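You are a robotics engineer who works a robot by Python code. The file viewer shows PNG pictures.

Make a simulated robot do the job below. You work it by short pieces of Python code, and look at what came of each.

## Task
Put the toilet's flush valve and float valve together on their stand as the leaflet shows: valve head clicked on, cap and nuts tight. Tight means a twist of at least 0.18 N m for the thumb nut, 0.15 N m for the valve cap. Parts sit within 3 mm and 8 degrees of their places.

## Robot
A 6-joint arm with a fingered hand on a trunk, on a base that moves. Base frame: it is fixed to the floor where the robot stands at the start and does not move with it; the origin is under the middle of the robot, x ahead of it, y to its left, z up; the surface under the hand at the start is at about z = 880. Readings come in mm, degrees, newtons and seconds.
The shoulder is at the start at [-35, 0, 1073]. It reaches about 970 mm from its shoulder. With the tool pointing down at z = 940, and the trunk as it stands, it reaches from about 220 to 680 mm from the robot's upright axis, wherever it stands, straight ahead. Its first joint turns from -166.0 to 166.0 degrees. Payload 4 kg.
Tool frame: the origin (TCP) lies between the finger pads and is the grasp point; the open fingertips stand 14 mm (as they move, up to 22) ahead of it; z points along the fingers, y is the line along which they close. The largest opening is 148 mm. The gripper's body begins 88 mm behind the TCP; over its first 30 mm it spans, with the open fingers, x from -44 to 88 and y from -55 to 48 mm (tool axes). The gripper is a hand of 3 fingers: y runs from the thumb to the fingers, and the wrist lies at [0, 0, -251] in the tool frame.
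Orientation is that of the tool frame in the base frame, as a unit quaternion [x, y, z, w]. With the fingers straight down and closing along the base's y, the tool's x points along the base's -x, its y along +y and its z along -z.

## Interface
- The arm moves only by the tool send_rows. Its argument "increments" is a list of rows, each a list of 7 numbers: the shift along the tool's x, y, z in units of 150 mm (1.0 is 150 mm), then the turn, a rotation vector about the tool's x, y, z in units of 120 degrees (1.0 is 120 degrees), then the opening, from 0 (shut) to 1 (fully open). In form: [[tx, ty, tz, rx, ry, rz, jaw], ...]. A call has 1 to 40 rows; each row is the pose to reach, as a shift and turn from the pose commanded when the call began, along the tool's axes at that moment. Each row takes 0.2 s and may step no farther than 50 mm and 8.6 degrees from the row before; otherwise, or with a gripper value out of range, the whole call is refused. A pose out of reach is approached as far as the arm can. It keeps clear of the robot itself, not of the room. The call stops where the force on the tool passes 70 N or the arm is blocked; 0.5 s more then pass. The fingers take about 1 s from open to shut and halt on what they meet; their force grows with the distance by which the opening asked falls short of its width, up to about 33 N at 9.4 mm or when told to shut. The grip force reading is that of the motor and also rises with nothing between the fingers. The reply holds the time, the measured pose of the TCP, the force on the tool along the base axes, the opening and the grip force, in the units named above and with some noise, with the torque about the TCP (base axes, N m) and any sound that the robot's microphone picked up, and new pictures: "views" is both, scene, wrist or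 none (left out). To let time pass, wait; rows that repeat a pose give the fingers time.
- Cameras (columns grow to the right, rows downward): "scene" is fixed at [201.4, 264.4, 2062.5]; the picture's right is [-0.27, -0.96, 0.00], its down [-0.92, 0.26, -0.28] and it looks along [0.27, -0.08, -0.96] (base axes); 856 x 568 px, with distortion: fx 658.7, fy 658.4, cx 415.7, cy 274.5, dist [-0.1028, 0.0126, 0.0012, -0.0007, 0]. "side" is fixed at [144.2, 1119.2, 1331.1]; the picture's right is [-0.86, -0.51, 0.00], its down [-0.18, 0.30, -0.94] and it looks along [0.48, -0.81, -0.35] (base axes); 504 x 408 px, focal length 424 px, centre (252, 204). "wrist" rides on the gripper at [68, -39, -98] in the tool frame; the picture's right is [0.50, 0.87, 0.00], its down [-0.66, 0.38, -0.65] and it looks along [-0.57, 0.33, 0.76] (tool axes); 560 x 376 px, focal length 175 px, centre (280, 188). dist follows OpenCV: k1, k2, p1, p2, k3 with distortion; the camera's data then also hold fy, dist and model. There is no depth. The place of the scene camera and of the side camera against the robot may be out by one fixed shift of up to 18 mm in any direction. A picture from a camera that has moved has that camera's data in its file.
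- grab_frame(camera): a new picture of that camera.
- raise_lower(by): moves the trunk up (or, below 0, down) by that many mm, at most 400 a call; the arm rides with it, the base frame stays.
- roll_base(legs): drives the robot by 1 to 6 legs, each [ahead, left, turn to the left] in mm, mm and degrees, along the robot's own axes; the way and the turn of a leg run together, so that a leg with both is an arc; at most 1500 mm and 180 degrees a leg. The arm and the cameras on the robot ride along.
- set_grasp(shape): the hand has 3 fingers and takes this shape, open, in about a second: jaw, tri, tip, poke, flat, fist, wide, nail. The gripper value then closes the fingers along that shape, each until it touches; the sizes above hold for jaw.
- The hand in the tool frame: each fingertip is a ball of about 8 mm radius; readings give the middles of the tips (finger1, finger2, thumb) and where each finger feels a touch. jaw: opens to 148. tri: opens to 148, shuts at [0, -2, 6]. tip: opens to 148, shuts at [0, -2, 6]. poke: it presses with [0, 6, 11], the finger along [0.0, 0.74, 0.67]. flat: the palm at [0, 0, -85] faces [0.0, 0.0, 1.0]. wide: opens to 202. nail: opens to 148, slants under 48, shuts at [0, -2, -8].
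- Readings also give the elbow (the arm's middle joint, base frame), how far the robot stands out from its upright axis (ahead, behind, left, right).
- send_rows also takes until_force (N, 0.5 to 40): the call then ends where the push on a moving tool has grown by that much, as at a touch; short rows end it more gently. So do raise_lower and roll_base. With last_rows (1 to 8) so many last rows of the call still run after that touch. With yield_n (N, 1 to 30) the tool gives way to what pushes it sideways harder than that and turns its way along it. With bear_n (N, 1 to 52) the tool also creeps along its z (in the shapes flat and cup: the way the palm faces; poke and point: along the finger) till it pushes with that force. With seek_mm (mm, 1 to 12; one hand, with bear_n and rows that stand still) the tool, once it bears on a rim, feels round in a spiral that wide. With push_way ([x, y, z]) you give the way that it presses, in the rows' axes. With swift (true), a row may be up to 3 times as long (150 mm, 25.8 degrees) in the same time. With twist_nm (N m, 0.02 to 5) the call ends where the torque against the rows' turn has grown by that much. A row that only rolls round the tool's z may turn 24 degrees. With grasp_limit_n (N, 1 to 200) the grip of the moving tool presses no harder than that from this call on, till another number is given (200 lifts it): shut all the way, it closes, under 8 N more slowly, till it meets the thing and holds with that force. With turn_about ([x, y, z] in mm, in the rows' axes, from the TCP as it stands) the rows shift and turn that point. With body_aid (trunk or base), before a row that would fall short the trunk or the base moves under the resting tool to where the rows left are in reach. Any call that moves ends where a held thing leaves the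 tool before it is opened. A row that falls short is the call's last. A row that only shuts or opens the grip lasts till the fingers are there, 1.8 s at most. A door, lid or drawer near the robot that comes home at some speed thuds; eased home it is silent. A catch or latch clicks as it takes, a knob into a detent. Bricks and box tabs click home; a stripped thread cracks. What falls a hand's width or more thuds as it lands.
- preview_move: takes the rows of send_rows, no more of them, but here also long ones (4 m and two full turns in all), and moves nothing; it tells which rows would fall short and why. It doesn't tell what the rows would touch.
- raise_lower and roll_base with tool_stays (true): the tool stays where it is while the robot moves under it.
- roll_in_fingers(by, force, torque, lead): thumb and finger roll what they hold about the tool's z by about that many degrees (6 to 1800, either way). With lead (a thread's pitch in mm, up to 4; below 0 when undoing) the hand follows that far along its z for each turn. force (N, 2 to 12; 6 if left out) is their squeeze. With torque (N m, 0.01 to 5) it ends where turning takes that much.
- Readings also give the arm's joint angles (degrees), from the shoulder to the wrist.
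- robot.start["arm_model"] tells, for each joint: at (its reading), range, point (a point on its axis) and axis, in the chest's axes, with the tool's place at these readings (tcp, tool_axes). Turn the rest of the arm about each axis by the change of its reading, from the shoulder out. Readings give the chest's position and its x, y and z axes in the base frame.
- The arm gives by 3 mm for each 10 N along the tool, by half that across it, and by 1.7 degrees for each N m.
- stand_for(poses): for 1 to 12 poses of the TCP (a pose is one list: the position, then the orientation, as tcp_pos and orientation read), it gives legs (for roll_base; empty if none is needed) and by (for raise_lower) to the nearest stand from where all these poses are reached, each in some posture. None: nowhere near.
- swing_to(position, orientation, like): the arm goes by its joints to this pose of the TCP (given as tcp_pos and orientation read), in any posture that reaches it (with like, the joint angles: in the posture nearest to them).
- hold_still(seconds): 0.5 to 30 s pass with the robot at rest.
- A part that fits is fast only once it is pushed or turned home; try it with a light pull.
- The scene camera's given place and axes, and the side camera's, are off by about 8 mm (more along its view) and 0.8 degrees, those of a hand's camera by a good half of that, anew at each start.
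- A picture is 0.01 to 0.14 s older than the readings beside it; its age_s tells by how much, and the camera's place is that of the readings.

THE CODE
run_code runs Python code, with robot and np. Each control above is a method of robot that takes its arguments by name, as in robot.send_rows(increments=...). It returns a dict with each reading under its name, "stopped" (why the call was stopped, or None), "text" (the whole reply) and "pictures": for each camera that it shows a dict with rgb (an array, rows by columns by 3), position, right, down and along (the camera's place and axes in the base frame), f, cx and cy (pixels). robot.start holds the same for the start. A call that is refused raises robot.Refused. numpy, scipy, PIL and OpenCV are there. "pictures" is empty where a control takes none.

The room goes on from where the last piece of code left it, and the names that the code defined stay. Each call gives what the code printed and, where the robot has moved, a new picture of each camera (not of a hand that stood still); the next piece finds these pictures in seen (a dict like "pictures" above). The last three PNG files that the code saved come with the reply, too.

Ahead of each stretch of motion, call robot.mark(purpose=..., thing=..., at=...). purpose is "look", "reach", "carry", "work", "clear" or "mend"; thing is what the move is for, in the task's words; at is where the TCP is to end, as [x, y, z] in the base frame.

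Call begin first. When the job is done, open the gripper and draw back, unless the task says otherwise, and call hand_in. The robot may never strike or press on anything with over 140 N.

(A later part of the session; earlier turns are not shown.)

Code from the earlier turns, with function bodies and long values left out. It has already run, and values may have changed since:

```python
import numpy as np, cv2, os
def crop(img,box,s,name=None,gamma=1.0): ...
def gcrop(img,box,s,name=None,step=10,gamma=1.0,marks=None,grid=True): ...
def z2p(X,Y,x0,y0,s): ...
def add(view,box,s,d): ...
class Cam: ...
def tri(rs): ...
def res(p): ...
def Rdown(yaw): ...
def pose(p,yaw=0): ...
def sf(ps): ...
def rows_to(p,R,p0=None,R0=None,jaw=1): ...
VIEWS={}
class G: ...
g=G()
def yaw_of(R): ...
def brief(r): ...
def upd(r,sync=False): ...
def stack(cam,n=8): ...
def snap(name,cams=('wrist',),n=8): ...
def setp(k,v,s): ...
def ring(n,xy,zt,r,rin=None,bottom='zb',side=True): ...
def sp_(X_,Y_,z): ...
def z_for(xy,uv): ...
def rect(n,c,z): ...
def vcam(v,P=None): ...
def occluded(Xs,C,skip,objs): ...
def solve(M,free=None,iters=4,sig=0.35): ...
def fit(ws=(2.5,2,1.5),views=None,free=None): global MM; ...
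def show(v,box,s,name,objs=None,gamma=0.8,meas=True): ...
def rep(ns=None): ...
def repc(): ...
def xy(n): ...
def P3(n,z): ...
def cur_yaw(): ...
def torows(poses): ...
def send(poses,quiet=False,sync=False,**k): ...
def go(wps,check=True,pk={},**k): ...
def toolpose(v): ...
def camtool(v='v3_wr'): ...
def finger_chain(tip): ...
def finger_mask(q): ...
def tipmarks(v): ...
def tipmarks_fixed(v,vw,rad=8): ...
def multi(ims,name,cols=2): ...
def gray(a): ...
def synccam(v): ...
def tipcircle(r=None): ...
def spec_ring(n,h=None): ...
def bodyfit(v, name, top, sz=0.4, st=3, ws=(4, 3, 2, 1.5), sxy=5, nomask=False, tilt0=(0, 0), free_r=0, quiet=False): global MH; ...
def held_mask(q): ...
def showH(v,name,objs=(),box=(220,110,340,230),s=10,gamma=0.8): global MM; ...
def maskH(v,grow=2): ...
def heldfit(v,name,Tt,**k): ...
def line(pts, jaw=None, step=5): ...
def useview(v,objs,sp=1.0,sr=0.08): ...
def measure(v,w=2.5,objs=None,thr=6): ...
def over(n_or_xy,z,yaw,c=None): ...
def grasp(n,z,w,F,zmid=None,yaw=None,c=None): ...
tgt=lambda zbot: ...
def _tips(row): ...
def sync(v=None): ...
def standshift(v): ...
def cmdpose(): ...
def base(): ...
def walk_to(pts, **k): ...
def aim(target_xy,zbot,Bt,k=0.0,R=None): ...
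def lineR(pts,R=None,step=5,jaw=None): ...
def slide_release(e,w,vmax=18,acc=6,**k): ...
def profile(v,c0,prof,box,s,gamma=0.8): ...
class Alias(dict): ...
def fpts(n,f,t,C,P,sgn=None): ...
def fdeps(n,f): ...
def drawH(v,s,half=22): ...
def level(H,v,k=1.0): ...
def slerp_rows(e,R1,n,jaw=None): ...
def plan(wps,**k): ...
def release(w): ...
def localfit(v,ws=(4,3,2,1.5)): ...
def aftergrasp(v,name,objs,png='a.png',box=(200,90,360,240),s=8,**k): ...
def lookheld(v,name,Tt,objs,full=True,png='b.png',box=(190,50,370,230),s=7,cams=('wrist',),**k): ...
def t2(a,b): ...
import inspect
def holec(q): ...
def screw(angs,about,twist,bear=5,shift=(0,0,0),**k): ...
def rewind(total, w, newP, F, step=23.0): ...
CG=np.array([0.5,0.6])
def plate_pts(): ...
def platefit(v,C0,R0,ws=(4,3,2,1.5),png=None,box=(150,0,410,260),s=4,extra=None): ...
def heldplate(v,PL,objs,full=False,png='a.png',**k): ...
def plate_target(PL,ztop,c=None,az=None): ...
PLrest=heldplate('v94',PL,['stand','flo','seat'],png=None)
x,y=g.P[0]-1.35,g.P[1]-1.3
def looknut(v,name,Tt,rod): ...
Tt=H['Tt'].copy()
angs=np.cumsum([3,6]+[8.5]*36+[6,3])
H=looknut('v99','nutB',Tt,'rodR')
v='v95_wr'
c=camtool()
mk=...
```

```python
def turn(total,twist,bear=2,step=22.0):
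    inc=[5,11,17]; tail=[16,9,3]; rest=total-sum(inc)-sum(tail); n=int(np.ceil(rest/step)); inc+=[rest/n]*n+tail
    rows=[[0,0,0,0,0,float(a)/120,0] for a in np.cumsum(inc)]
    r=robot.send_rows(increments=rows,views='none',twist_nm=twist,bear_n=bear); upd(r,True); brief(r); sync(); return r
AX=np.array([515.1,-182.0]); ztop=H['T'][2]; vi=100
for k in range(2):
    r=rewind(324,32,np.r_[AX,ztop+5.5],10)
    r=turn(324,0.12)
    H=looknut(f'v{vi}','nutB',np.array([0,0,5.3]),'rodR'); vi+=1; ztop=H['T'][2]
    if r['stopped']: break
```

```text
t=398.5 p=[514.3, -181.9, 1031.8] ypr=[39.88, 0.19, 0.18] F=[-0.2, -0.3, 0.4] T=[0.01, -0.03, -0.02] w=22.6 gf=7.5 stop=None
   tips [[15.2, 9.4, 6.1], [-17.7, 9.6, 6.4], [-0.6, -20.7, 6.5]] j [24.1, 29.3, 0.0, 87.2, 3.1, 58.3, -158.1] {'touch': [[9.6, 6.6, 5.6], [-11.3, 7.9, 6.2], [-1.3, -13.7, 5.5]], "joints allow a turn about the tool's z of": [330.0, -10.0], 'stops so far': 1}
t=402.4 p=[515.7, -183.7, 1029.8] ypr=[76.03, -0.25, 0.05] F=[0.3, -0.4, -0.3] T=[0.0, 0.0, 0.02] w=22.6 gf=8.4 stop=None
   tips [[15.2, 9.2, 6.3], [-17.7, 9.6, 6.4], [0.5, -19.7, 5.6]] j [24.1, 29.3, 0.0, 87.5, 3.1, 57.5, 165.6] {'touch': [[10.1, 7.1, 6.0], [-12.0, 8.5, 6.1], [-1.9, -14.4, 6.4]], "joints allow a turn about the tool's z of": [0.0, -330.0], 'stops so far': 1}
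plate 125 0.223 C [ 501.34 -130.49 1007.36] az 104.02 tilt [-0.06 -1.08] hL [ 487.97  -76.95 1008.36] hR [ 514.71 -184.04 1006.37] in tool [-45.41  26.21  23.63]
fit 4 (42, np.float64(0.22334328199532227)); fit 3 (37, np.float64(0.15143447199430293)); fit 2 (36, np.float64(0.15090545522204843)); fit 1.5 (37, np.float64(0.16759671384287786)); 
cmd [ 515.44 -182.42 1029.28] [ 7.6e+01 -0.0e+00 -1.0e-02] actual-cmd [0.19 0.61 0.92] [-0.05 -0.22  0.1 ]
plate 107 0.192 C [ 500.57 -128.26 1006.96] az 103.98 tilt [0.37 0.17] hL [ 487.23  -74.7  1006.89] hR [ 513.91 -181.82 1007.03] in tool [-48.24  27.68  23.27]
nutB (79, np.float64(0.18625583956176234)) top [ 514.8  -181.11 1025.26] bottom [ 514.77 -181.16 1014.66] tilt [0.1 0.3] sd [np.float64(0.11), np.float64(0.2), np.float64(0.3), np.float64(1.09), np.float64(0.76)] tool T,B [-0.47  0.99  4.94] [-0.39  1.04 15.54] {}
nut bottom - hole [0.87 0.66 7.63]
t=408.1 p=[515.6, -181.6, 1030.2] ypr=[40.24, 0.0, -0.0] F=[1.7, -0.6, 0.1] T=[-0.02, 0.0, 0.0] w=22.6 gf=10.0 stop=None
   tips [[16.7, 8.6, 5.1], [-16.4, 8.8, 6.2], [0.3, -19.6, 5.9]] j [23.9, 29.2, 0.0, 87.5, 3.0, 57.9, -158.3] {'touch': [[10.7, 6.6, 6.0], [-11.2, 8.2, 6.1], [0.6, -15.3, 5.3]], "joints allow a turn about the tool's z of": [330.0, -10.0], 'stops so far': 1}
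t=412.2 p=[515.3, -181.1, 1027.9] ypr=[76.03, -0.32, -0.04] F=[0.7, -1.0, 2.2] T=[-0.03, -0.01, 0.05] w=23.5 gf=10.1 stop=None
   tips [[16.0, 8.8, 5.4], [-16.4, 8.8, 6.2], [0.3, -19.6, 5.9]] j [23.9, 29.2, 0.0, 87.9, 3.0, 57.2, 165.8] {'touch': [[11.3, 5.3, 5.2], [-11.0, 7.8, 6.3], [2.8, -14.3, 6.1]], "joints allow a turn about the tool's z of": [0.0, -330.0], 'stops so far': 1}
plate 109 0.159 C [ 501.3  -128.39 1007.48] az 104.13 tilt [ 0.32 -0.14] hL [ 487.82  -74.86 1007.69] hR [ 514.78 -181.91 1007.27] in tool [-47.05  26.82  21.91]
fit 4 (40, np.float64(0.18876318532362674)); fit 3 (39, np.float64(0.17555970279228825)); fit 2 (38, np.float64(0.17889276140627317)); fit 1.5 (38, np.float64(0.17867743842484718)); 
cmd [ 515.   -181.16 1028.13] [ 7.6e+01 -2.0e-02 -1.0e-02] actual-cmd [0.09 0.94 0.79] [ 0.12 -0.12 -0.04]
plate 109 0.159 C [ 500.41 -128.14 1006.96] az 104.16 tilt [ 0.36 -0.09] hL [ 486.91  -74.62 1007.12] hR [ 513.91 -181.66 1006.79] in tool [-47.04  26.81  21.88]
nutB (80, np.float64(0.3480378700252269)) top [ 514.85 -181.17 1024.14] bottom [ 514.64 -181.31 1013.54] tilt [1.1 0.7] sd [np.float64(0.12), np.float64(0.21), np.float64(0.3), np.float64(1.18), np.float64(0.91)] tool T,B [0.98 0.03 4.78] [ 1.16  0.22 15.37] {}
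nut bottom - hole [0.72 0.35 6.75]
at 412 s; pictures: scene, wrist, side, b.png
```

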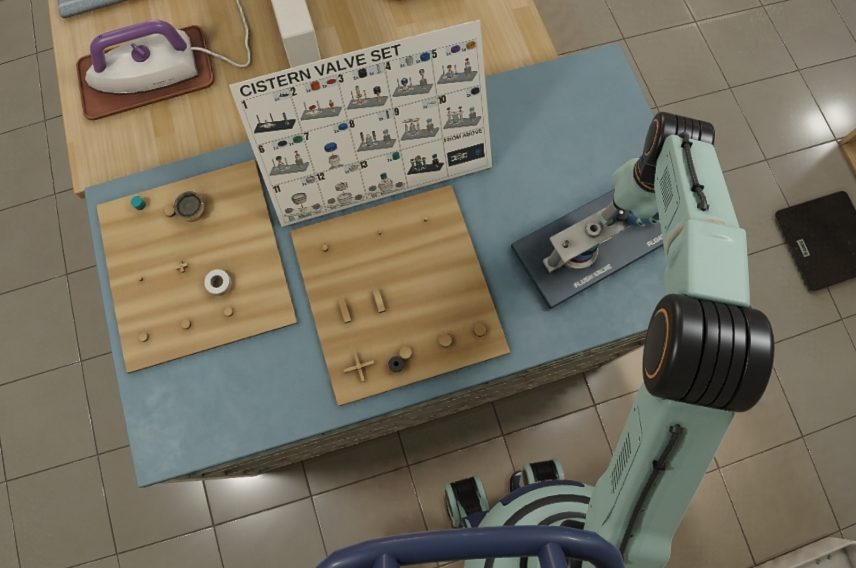

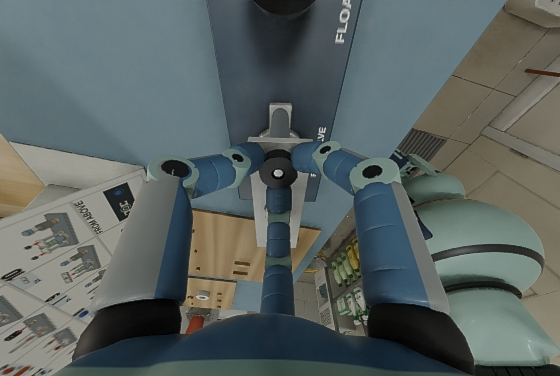

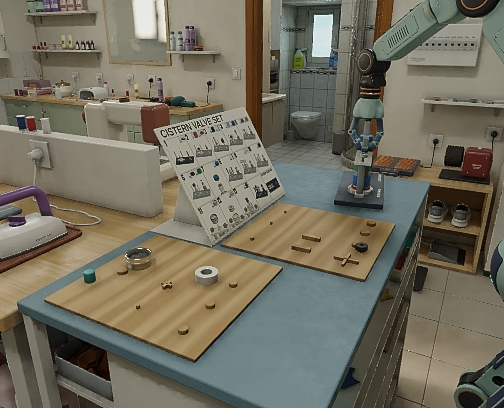

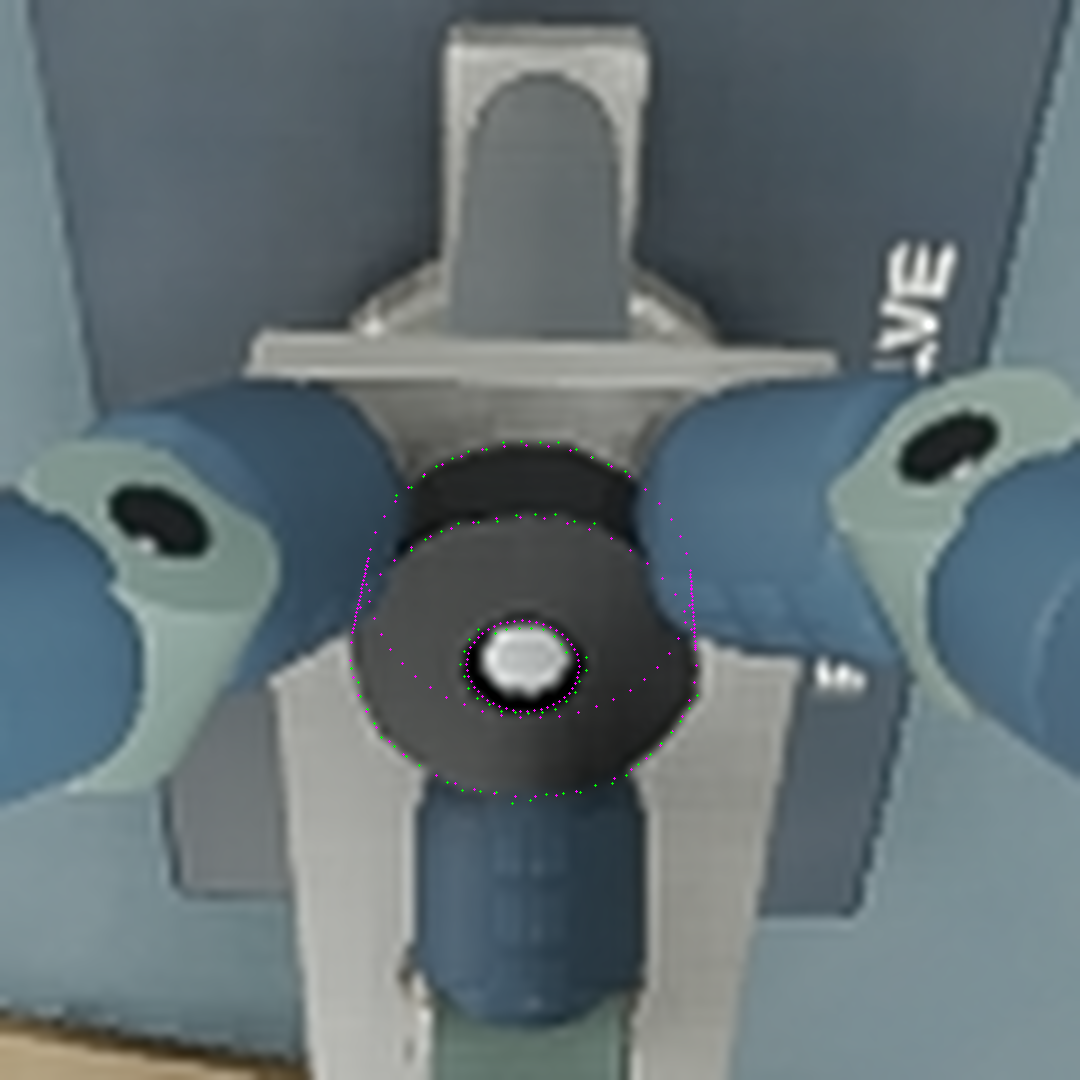

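```python
import io,contextlib
def quiet(f,*a,**k):
    with contextlib.redirect_stdout(io.StringIO()): return f(*a,**k)
def strokes(n,name,rod,AX,F=10):
    global ztop,vi,H
    for k in range(n):
        z0=max(ztop+5.5,1027.2)
        r=quiet(rewind,324,32,np.r_[AX,z0],F); print('regrip',r['tcp_pos'],r['ft_force'],r['width'],r['stopped'])
        if r['stopped']: break
        r=quiet(turn,324,0.1)
        H=quiet(looknut,f'v{vi}',name,np.array([0,0,z0-ztop-0.3]),rod); vi+=1; ztop=H['T'][2]
        print('t',r['time'],'F',r['ft_force'],'T',r['wrist_torque'],'j7',r['joint angles'][6],'cmd',g.P.round(1),'nut top',H['T'].round(2),H['tilt'].round(1),r['stopped'],[l for l in r['text'].split('\n') if 'sound' in l or 'hear' in l])
        if r['stopped'] or r['wrist_torque'][2]>0.1: break
    return r
r=strokes(4,'nutB','rodR',np.array([515.0,-181.9]))
```

```text
regrip [516.4, -182.3, 1029.5] [0.6, 0.0, 0.6] 21.6 None
t 421.8 F [1.0, 0.4, 2.7] T [0.0, -0.03, 0.02] j7 165.9 cmd [ 514.7 -182.1 1026.4] nut top [ 514.71 -181.11 1022.65] [ 0.  -0.3] None []
regrip [514.5, -182.3, 1028.5] [-0.3, -0.4, 0.0] 23.1 None
t 430.6 F [3.6, 0.9, 0.6] T [-0.01, -0.05, 0.05] j7 72.5 cmd [ 515.3 -182.5 1027.2] nut top [ 514.18 -181.97 1022.21] [-0.7  0.5] stopped in row 14: the torque grew by the amount asked; the commanded pose is now the measured one []
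at 431 s; pictures: scene, wrist, side, b.png
```

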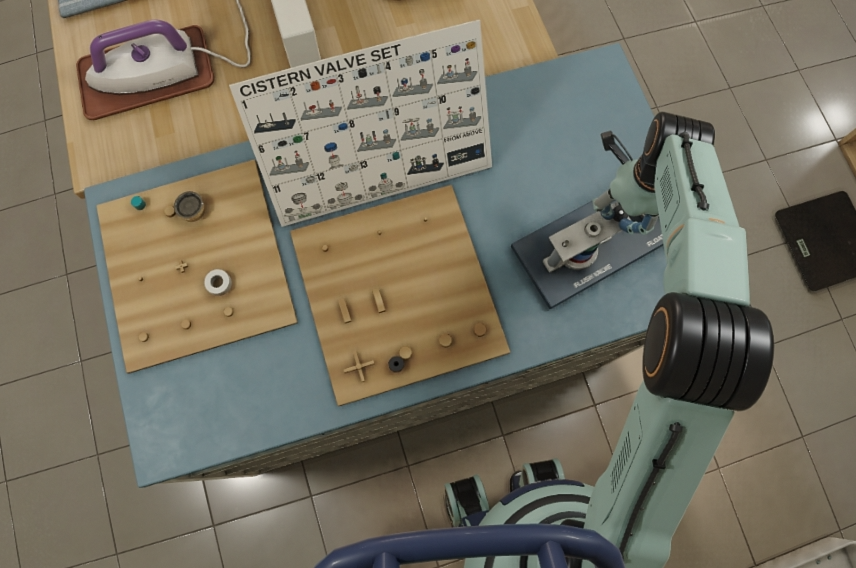

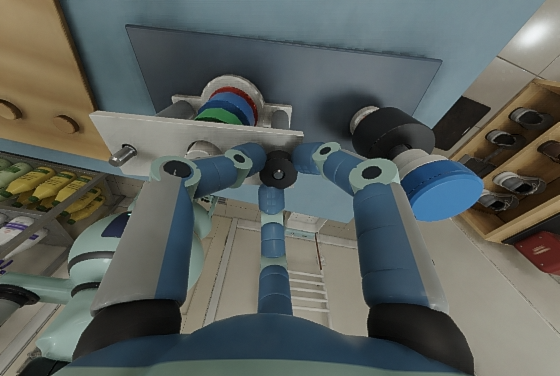

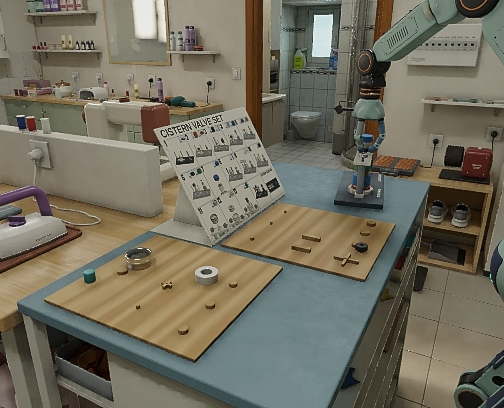

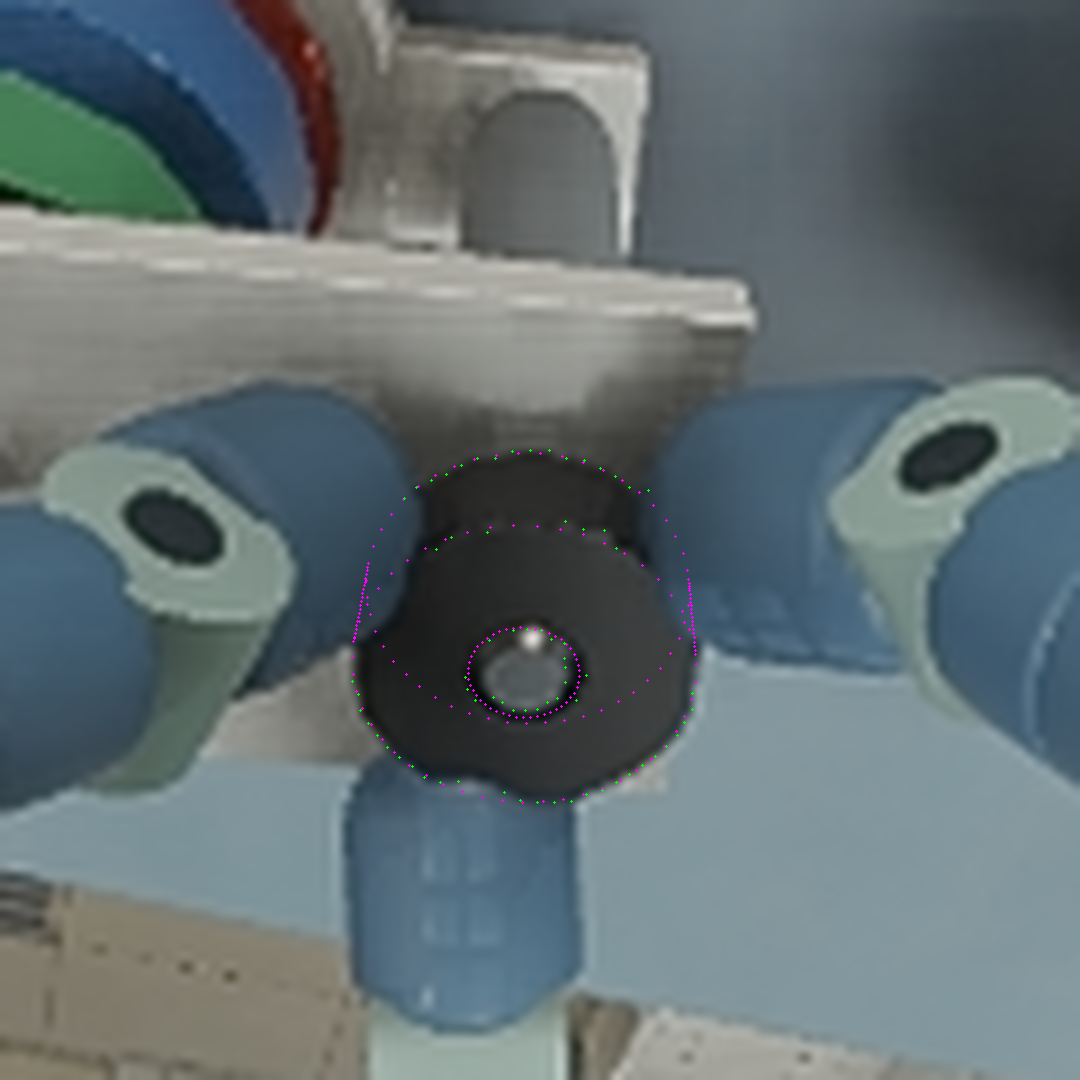

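```python
print(g.r['text'])
print(g.tips.round(1))
q=stack('side',8); gcrop(q['rgb'],(340,125,400,185),14,'c.png',gamma=0.7,grid=False)
gcrop(q['rgb'],(335,215,395,270),14,'a.png',gamma=0.7,grid=False)
```

```text
time: 430.6
tcp_pos: [516.3, -182.0, 1026.3]
orientation: [0.996, -0.095, 0.002, 0.0]
ft_force: [3.6, 0.9, 0.6]
wrist_torque: [-0.01, -0.05, 0.05]
width: 22.6
gripper_force: 10.6
shape: jaw
fingertips: [[15.8, 11.1, 6.2], [-18.7, 3.4, 4.8], [0.2, -18.7, 6.3]]
touch: [[10.7, 5.9, 6.2], [-12.8, 3.2, 4.8], [0.0, -13.4, 5.9]]
joint angles: [24.0, 29.4, 0.0, 87.9, 3.1, 57.0, 72.5]
elbow: [241.1, -36.8, 1433.2]
joints allow a turn about the tool's z of: [100.0, -240.0]
trunk travel left (down, up): [-295.0, 22.0]
robot x, y, heading: [36.2, 61.9, -2.5]
stands out: [595.0, 260.0, 345.0, 274.0]
chest position: [-14.6, 63.6, 1151.4]
chest axes: [[0.9932, -0.0474, -0.1065], [0.0477, 0.9989, 0.0], [0.1063, -0.005, 0.9943]]
stops so far: 1
stopped in row 14: the torque grew by the amount asked; the commanded pose is now the measured one
[[ 15.9  10.    5.9]
 [-19.    4.    4.9]
 [  0.1 -19.    5.8]]
at 431 s; pictures: c.png, a.png
```

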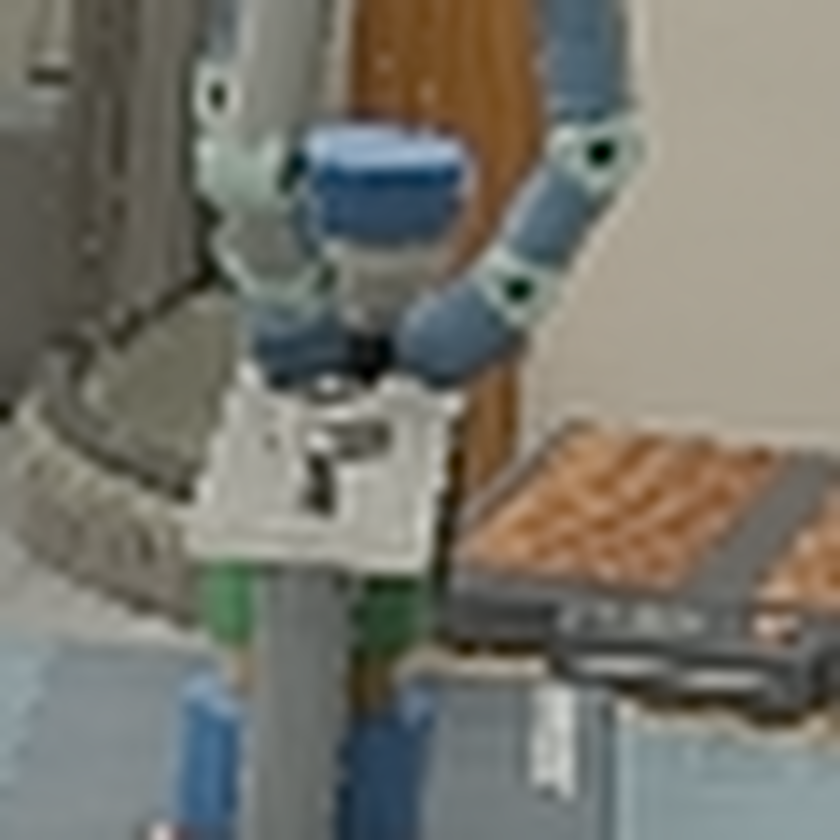

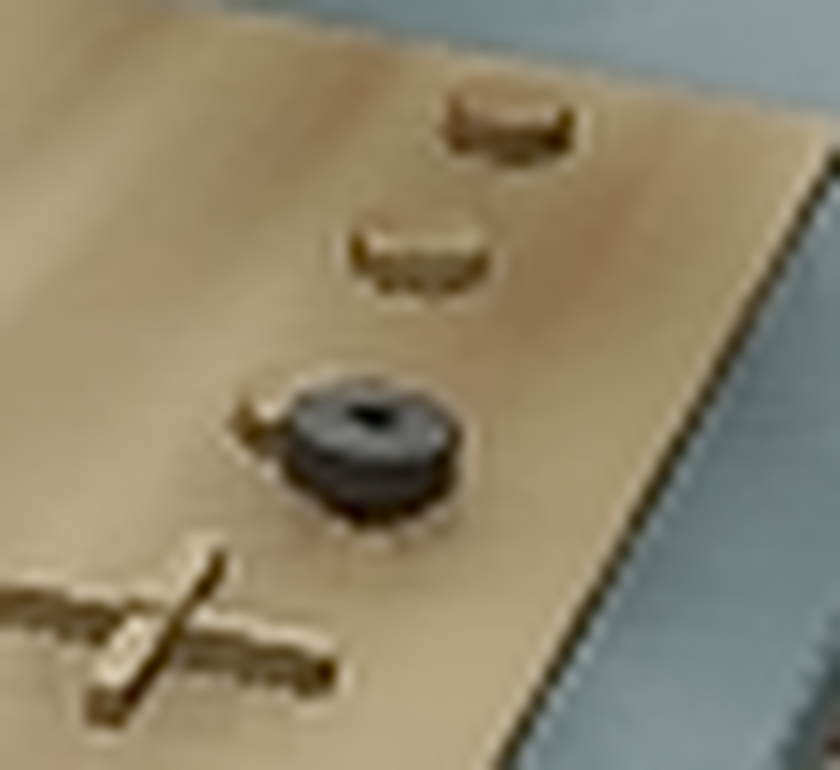

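```python
Pn=np.r_[514.9,-181.9,1027.4]; Rn=Rdown(g.yaw)
r=send([(g.P.copy(),g.R,32/148,g.yaw),(Pn,Rn,32/148,g.yaw),(Pn,Rn,0,g.yaw),(Pn,Rn,0,g.yaw)],grasp_limit_n=26)
angs=np.cumsum([1]+[1.5]*39)
rows=[[0,0,0,0,0,float(a)/120,0] for a in angs]
y0=g.yaw; r=robot.send_rows(increments=rows,views='none',twist_nm=0.24); upd(r,True); brief(r); sync(); print('turned',y0-g.yaw)
H=looknut(f'v{vi}','nutB',np.array([0,0,5.0]),'rodR'); vi+=1
```

```text
t=432.7 p=[515.5, -182.1, 1026.2] ypr=[168.86, -0.13, 0.1] F=[1.3, -1.3, -0.6] T=[-0.02, -0.03, 0.08] w=22.1 gf=26.3 stop=None
   tips [[15.1, 9.6, 4.6], [-14.1, 10.5, 5.3], [0.6, -18.0, 4.6]] j [24.1, 29.4, 0.0, 88.1, 3.1, 56.9, 72.7] {'mean force': [0.01, -0.51, 0.33], 'touch': [[11.7, 7.2, 5.2], [-10.9, 6.2, 5.4], [-0.2, -14.0, 4.8]], "joints allow a turn about the tool's z of": [100.0, -240.0], 'stops so far': 1}
t=435.9 p=[513.5, -182.1, 1025.7] ypr=[158.91, -0.11, -0.02] F=[-0.5, 1.3, -0.3] T=[-0.02, -0.03, 0.26] w=23.0 gf=26.3 stop=stopped in row 8: the torque grew by the amount asked; the commanded pose is now the measured one
   tips [[17.2, 8.2, 6.2], [-14.6, 5.6, 3.7], [0.6, -18.0, 4.6]] j [24.0, 29.3, 0.0, 88.2, 3.1, 56.8, 82.7] {'touch': [[12.7, 5.5, 6.4], [-11.2, 2.8, 4.4], [1.5, -14.2, 5.1]], "joints allow a turn about the tool's z of": [90.0, -250.0], 'stops so far': 1, 'stopped in row 8': 'the torque grew by the amount asked; the commanded pose is now the measured one'}
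turned 10.289286256703576
plate 101 0.328 C [ 502.01 -128.47 1005.66] az 102.68 tilt [ 0.01 -0.94] hL [ 489.89  -74.63 1006.54] hR [ 514.13 -182.32 1004.77] in tool [-28.71 -44.44  19.61]
fit 4 (72, np.float64(0.2134196545410192)); fit 3 (73, np.float64(0.17274410923633893)); fit 2 (72, np.float64(0.16435601896076257)); fit 1.5 (70, np.float64(0.1649420568190587)); 
cmd [ 514.4  -182.02 1025.77] [1.5868e+02 1.0000e-02 4.0000e-02] actual-cmd [-2.47  1.57  0.2 ] [ 0.36 -0.21 -0.08]
plate 97 0.307 C [ 501.13 -127.57 1006.7 ] az 103.1 tilt [-0.59  0.16] hL [ 488.62  -73.81 1006.42] hR [ 513.64 -181.33 1006.98] in tool [-29.08 -45.51  19.19]
nutB (68, np.float64(0.3727852192318593)) top [ 513.71 -181.15 1021.28] bottom [ 513.58 -181.82 1010.7 ] tilt [0.7 3.6] sd [np.float64(0.25), np.float64(0.16), np.float64(0.33), np.float64(1.04), np.float64(1.5)] tool T,B [1.89 0.02 4.69] [ 1.97  0.69 15.27] {}
nut bottom - hole [-0.06 -0.48  3.73]
at 436 s; pictures: scene, wrist, side, b.png
```

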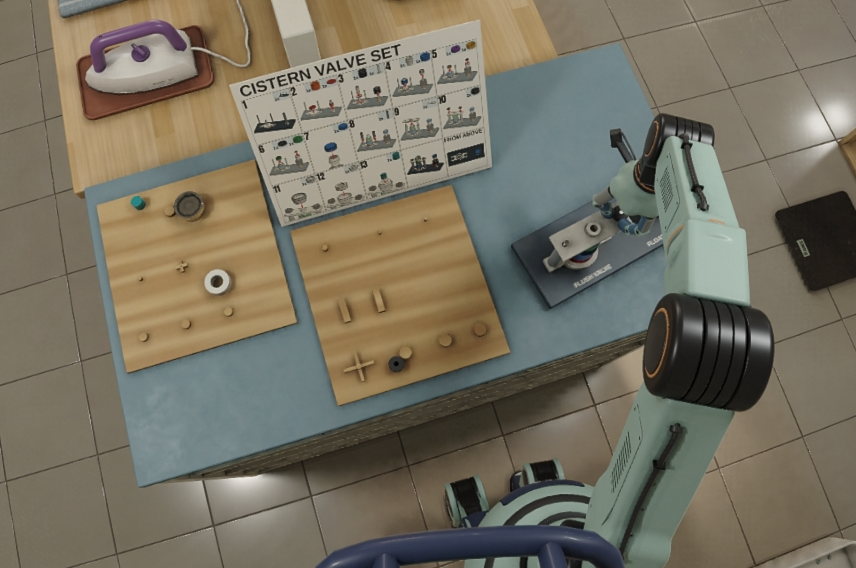

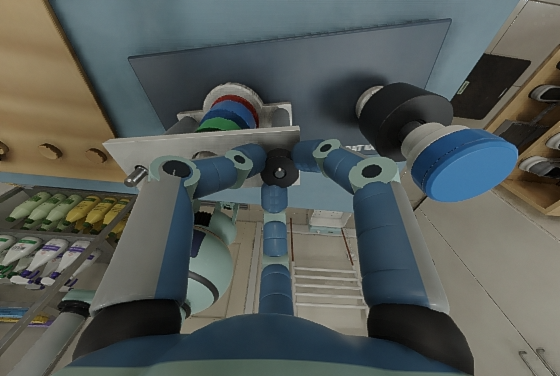

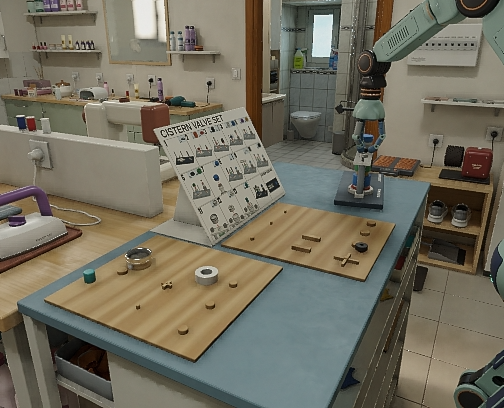

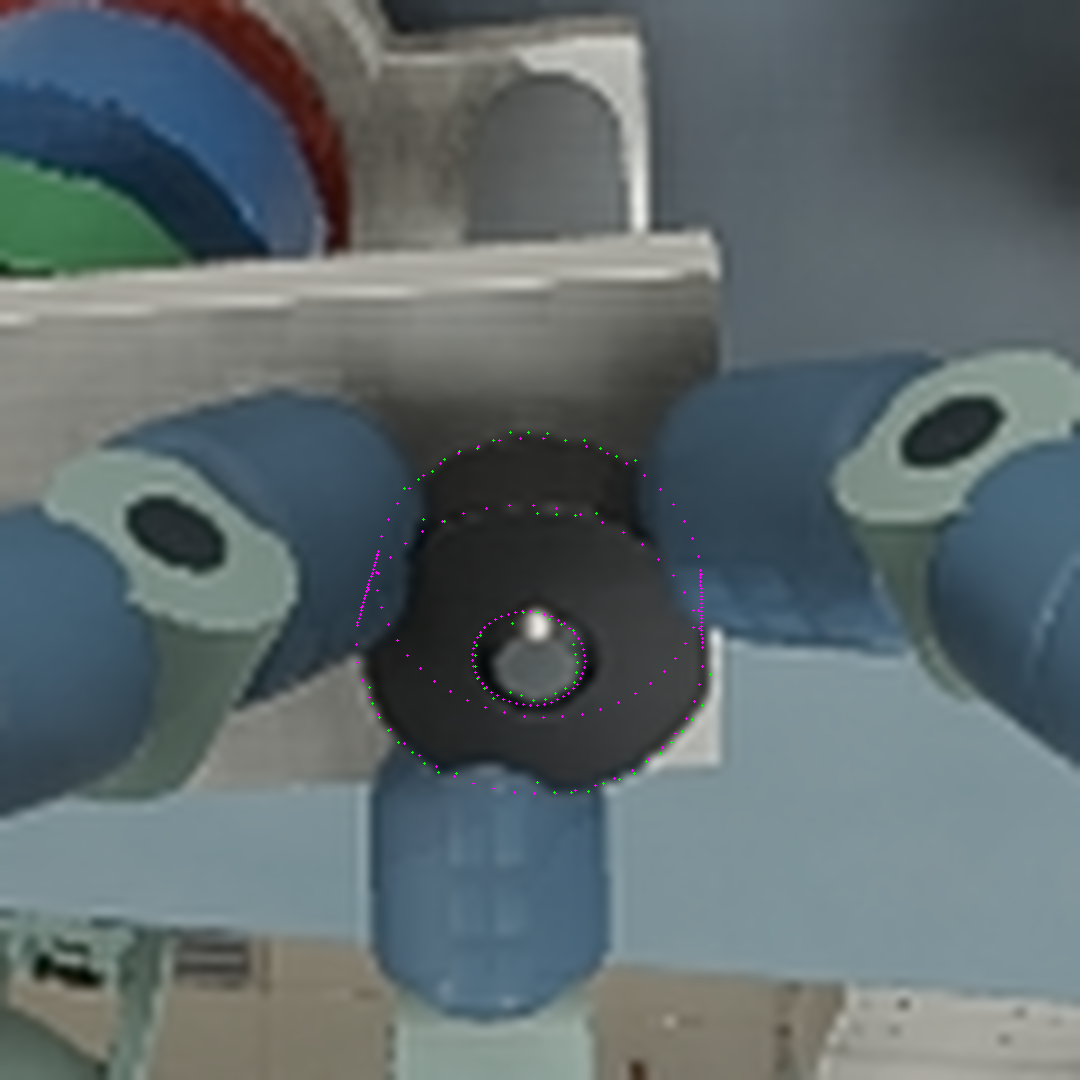

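```python
print(g.yaw); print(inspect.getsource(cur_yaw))
if g.yaw>0: g.yaw-=360
robot.mark(purpose='clear',thing='thumb nut',at=[514.4,-182.0,1066.0])
r=release(33)
robot.mark(purpose='reach',thing='second thumb nut',at=[float(v) for v in over('nutA',907,-12,CG)])
e=over('nutA',945,-12,CG)+[1.0,1.2,0]
r=go([((514.4,-182,1068),g.yaw+2,33,14),((440,70,1052),-95,40,70),(np.r_[e[0]+2,e[1]-6,985],-16,40,25),(e,-12,40)])
v=f'v{vi}'; vi+=1; snap(v); v+='_wr'; useview(v,['nutA','RB'])
localfit(v); sync(v); rep(['nutA'])
show(v,(210,70,350,210),7,'a.png')
```

```text
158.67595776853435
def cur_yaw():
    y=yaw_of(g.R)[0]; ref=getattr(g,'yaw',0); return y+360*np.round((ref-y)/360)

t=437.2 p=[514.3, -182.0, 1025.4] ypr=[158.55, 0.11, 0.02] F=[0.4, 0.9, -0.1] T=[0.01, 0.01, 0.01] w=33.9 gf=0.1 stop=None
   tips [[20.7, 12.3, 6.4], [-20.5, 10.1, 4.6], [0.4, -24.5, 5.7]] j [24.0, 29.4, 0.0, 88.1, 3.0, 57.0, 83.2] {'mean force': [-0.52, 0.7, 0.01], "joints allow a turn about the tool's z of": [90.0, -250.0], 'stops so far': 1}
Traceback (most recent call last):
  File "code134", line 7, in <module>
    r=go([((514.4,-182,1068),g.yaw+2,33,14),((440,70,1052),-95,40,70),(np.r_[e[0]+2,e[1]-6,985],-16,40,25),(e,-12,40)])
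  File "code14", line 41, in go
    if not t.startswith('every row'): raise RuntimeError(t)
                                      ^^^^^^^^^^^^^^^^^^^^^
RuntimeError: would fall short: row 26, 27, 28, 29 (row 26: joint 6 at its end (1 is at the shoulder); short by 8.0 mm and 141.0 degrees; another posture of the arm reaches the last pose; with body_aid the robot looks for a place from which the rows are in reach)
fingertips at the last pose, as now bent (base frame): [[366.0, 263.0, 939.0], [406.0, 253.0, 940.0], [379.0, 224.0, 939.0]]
at 437 s; pictures: scene, wrist, side
```

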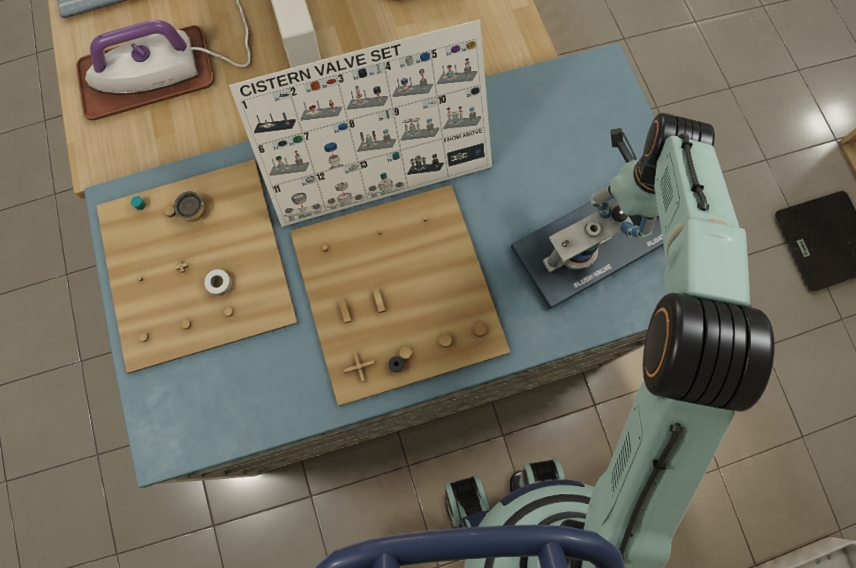

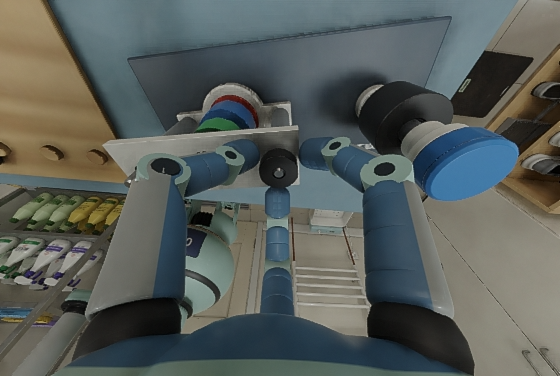

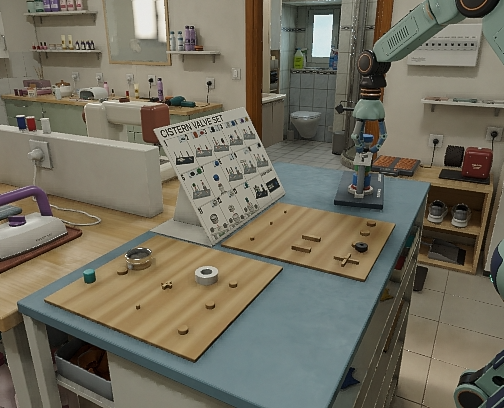

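```python
def torows(poses):
    out=[]; prev=np.zeros(3)
    for p in poses:
        row=np.array(rows_to(p[0],p[1],g.P,g.R,min(1,max(0,p[2]))),float); rv=row[3:6]*120; a=np.linalg.norm(rv)
        if a>1e-6:
            alt=rv*(a-360)/a
            if np.linalg.norm(alt-prev)<np.linalg.norm(rv-prev): rv=alt
        prev=rv; row[3:6]=rv/120; out.append([float(v) for v in row])
    return out
print(g.yaw)
e=over('nutA',945,-12,CG)+[1.0,1.2,0]
r=go([((514.4,-182,1068),g.yaw+2,33,14),((440,70,1052),-95,40,70),(np.r_[e[0]+2,e[1]-6,985],-16,40,25),(e,-12,40)])
v=f'v{vi}'; vi+=1; snap(v); v+='_wr'; useview(v,['nutA','RB'])
localfit(v); sync(v); rep(['nutA'])
show(v,(210,70,350,210),7,'a.png')
```

```text
-201.32404223146565
t=443.4 p=[383.5, 246.7, 945.2] ypr=[-12.29, -0.08, -0.35] F=[-0.2, -0.5, -0.1] T=[-0.03, 0.0, 0.01] w=40.8 gf=0.1 stop=None
   tips [[24.0, 13.4, 6.7], [-25.7, 13.2, 6.1], [0.0, -27.7, 5.6]] j [-29.8, 20.7, 0.0, 122.0, -6.0, 32.3, -45.8] {"joints allow a turn about the tool's z of": [220.0, -120.0], 'stops so far': 1}
fit 4 (112, np.float64(0.12474135882551052)); fit 3 (114, np.float64(0.12909080837727493)); fit 2 (114, np.float64(0.12726224337886943)); fit 1.5 (114, np.float64(0.12601272412997302)); 
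cmd [383.68 247.25 945.19] [-1.2e+01 -0.0e+00 -1.0e-02] actual-cmd [ 0.21 -1.36 -0.43] [-0.18 -0.07 -0.2 ]
nutA x=382.4(0.2) y=246.6(0.2) z=901.6(0.1) r=13.4(0.0) ri=4.4(0.0)
at 443 s; pictures: scene, wrist, side, a.png
```

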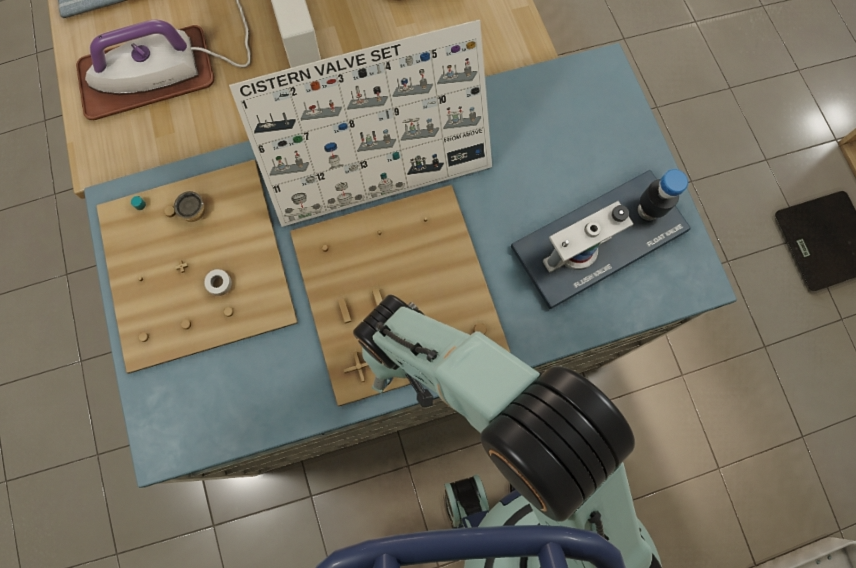

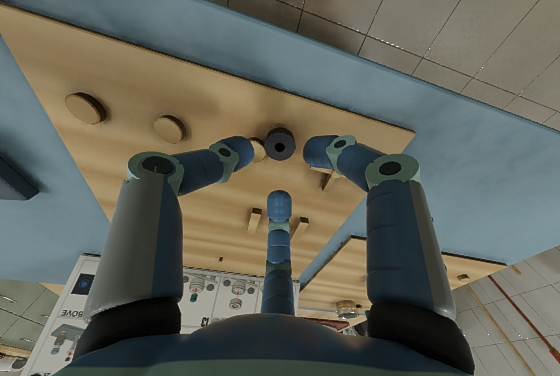

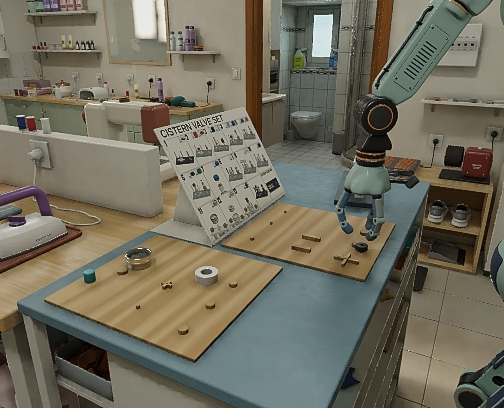

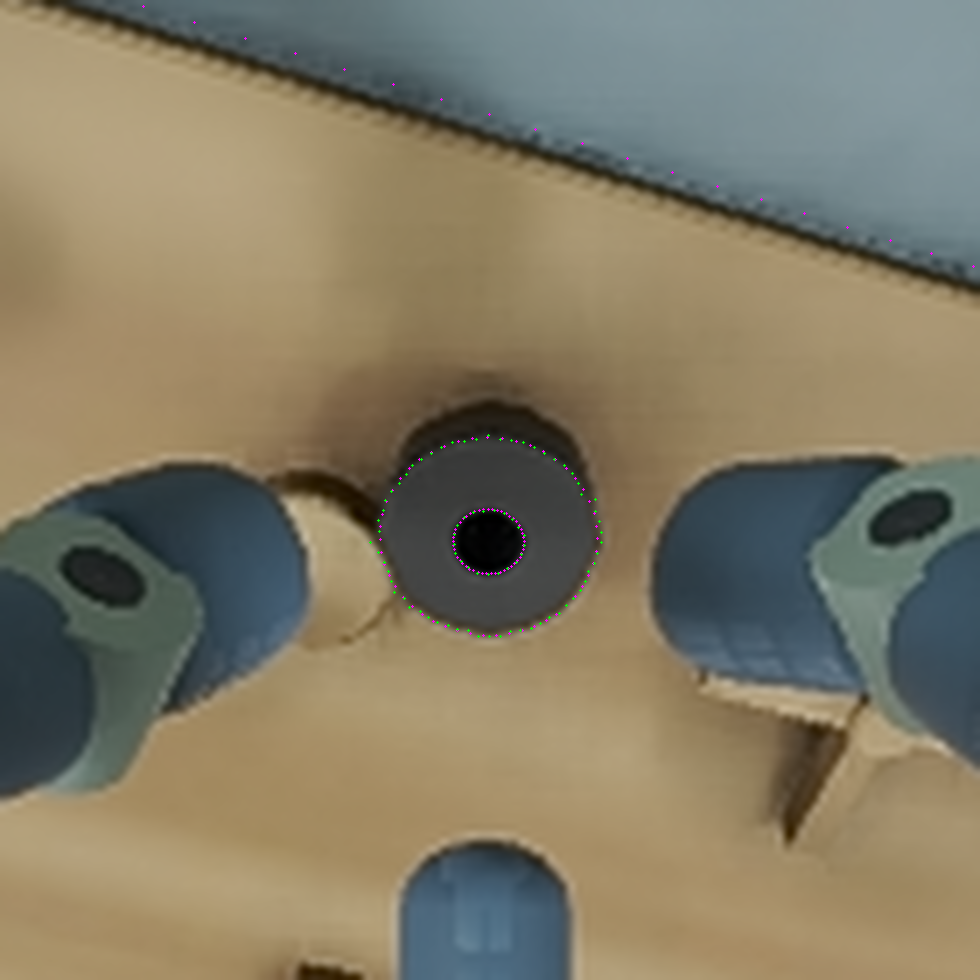

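```python
e=over('nutA',906.8,-12,CG)+[0.4,1.3,0]
ps=plan([(np.r_[e[:2],926],-12,40,15),(e,-12,36)],vmax=18,acc=6); ps+=[(e,ps[-1][1],0,-12)]
r=send(ps,grasp_limit_n=10)
H=aftergrasp(f'v{vi}','nutA',['RB'],box=(220,110,340,230),s=9); vi+=1
Tt,Bt=H['Tt'].copy(),H['Bt'].copy()
if r['width']>20 and np.abs(H['tilt']).max()<3:
    e=aim(xy('rodL'),1024+14,Bt,0,Rdown(52))+[0.3,0.5,0]
    robot.mark(purpose='carry',thing='second thumb nut',at=[float(e[0]),float(e[1]),1033.0])
    r=go([(np.r_[g.P[:2],955],-12,0,25),((430,100,1072),20,0,50),(np.r_[e[0]-2,e[1]+6,1076],51,0,14),(e,52,0)],pk=dict(vmax=34,acc=7))
    H=looknut(f'v{vi}','nutA',Tt,'rodL'); vi+=1; print(xy('rodL'))
```

```text
t=446.0 p=[382.1, 246.4, 907.5] ypr=[-12.29, 0.02, -0.23] F=[-0.9, -0.2, 0.1] T=[0.0, -0.02, 0.02] w=22.0 gf=6.7 stop=None
   tips [[16.1, 8.9, 4.7], [-17.2, 9.6, 6.2], [0.3, -18.1, 6.1]] j [-29.7, 25.5, 0.0, 122.8, -7.1, 26.7, -44.5] {'touch': [[10.7, 7.9, 4.7], [-12.0, 7.3, 5.8], [-0.9, -12.2, 6.6]], "joints allow a turn about the tool's z of": [210.0, -120.0], 'stops so far': 1}
fit 3 (27, np.float64(0.09729886104820729)); fit 2 (27, np.float64(0.09128405821375332)); fit 1.5 (27, np.float64(0.09973433095464279)); 
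nutA (62, np.float64(0.1337955252628207)) top [382.76 248.17 901.73] bottom [382.9  248.16 891.13] tilt [-0.8  0. ] sd [np.float64(0.28), np.float64(0.12), np.float64(0.37), np.float64(0.93), np.float64(1.15)] tool T,B [-0.4   1.89  5.18] [-0.53  1.95 15.78] {}
cmd [383.21 247.01 906.57] [-1.2e+01 -1.0e-02  0.0e+00] actual-cmd [-1.25 -0.59  0.35] [-0.28  0.01 -0.19]
[[16.0, 9.0, 5.0], [-17.0, 9.9, 6.1], [0.1, -18.0, 5.8]]
t=450.1 p=[488.9, -77.6, 1053.3] ypr=[51.95, -0.21, 0.1] F=[-0.9, -0.6, -0.1] T=[-0.03, 0.04, 0.0] w=21.8 gf=9.9 stop=None
   tips [[15.1, 10.3, 5.2], [-17.2, 9.6, 6.2], [0.2, -17.0, 5.6]] j [14.3, 18.5, 0.0, 100.8, 2.1, 54.6, -160.1] {'touch': [[10.4, 7.5, 4.9], [-13.1, 8.3, 6.4], [-1.7, -11.6, 5.9]], "joints allow a turn about the tool's z of": [330.0, -10.0], 'stops so far': 1}
plate 96 0.139 C [ 502.52 -128.61 1006.53] az 103.28 tilt [-0.04  0.16] hL [ 489.84  -74.89 1006.37] hR [ 515.19 -182.34 1006.69] in tool [ 33.6  -42.36  46.62]
fit 4 (14, np.float64(0.09341437920531566)); fit 3 (15, np.float64(0.10886465009476778)); fit 2 (15, np.float64(0.10580799474181181)); fit 1.5 (15, np.float64(0.10591977501110492)); 
cmd [ 489.57  -76.16 1053.9 ] [5.199e+01 1.000e-02 1.000e-02] actual-cmd [-0.91 -0.06 -0.44] [-0.08 -0.17  0.12]
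plate 96 0.141 C [ 501.4  -128.7  1006.74] az 103.27 tilt [-0.03  0.15] hL [ 488.73  -74.97 1006.59] hR [ 514.07 -182.42 1006.88] in tool [ 33.6  -42.36  46.63]
nutA (73, np.float64(0.12546301148389033)) top [ 487.08  -74.26 1048.57] bottom [ 487.08  -74.32 1037.97] tilt [-0.   0.3] sd [np.float64(0.1), np.float64(0.21), np.float64(0.3), np.float64(1.08), np.float64(0.75)] tool T,B [-0.55  2.46  4.89] [-0.47  2.43 15.48] {}
nut bottom - hole [-1.65  0.65 31.38]
[487.89058926 -74.94923555]
at 450 s; pictures: scene, wrist, side, a.png, b.png
```

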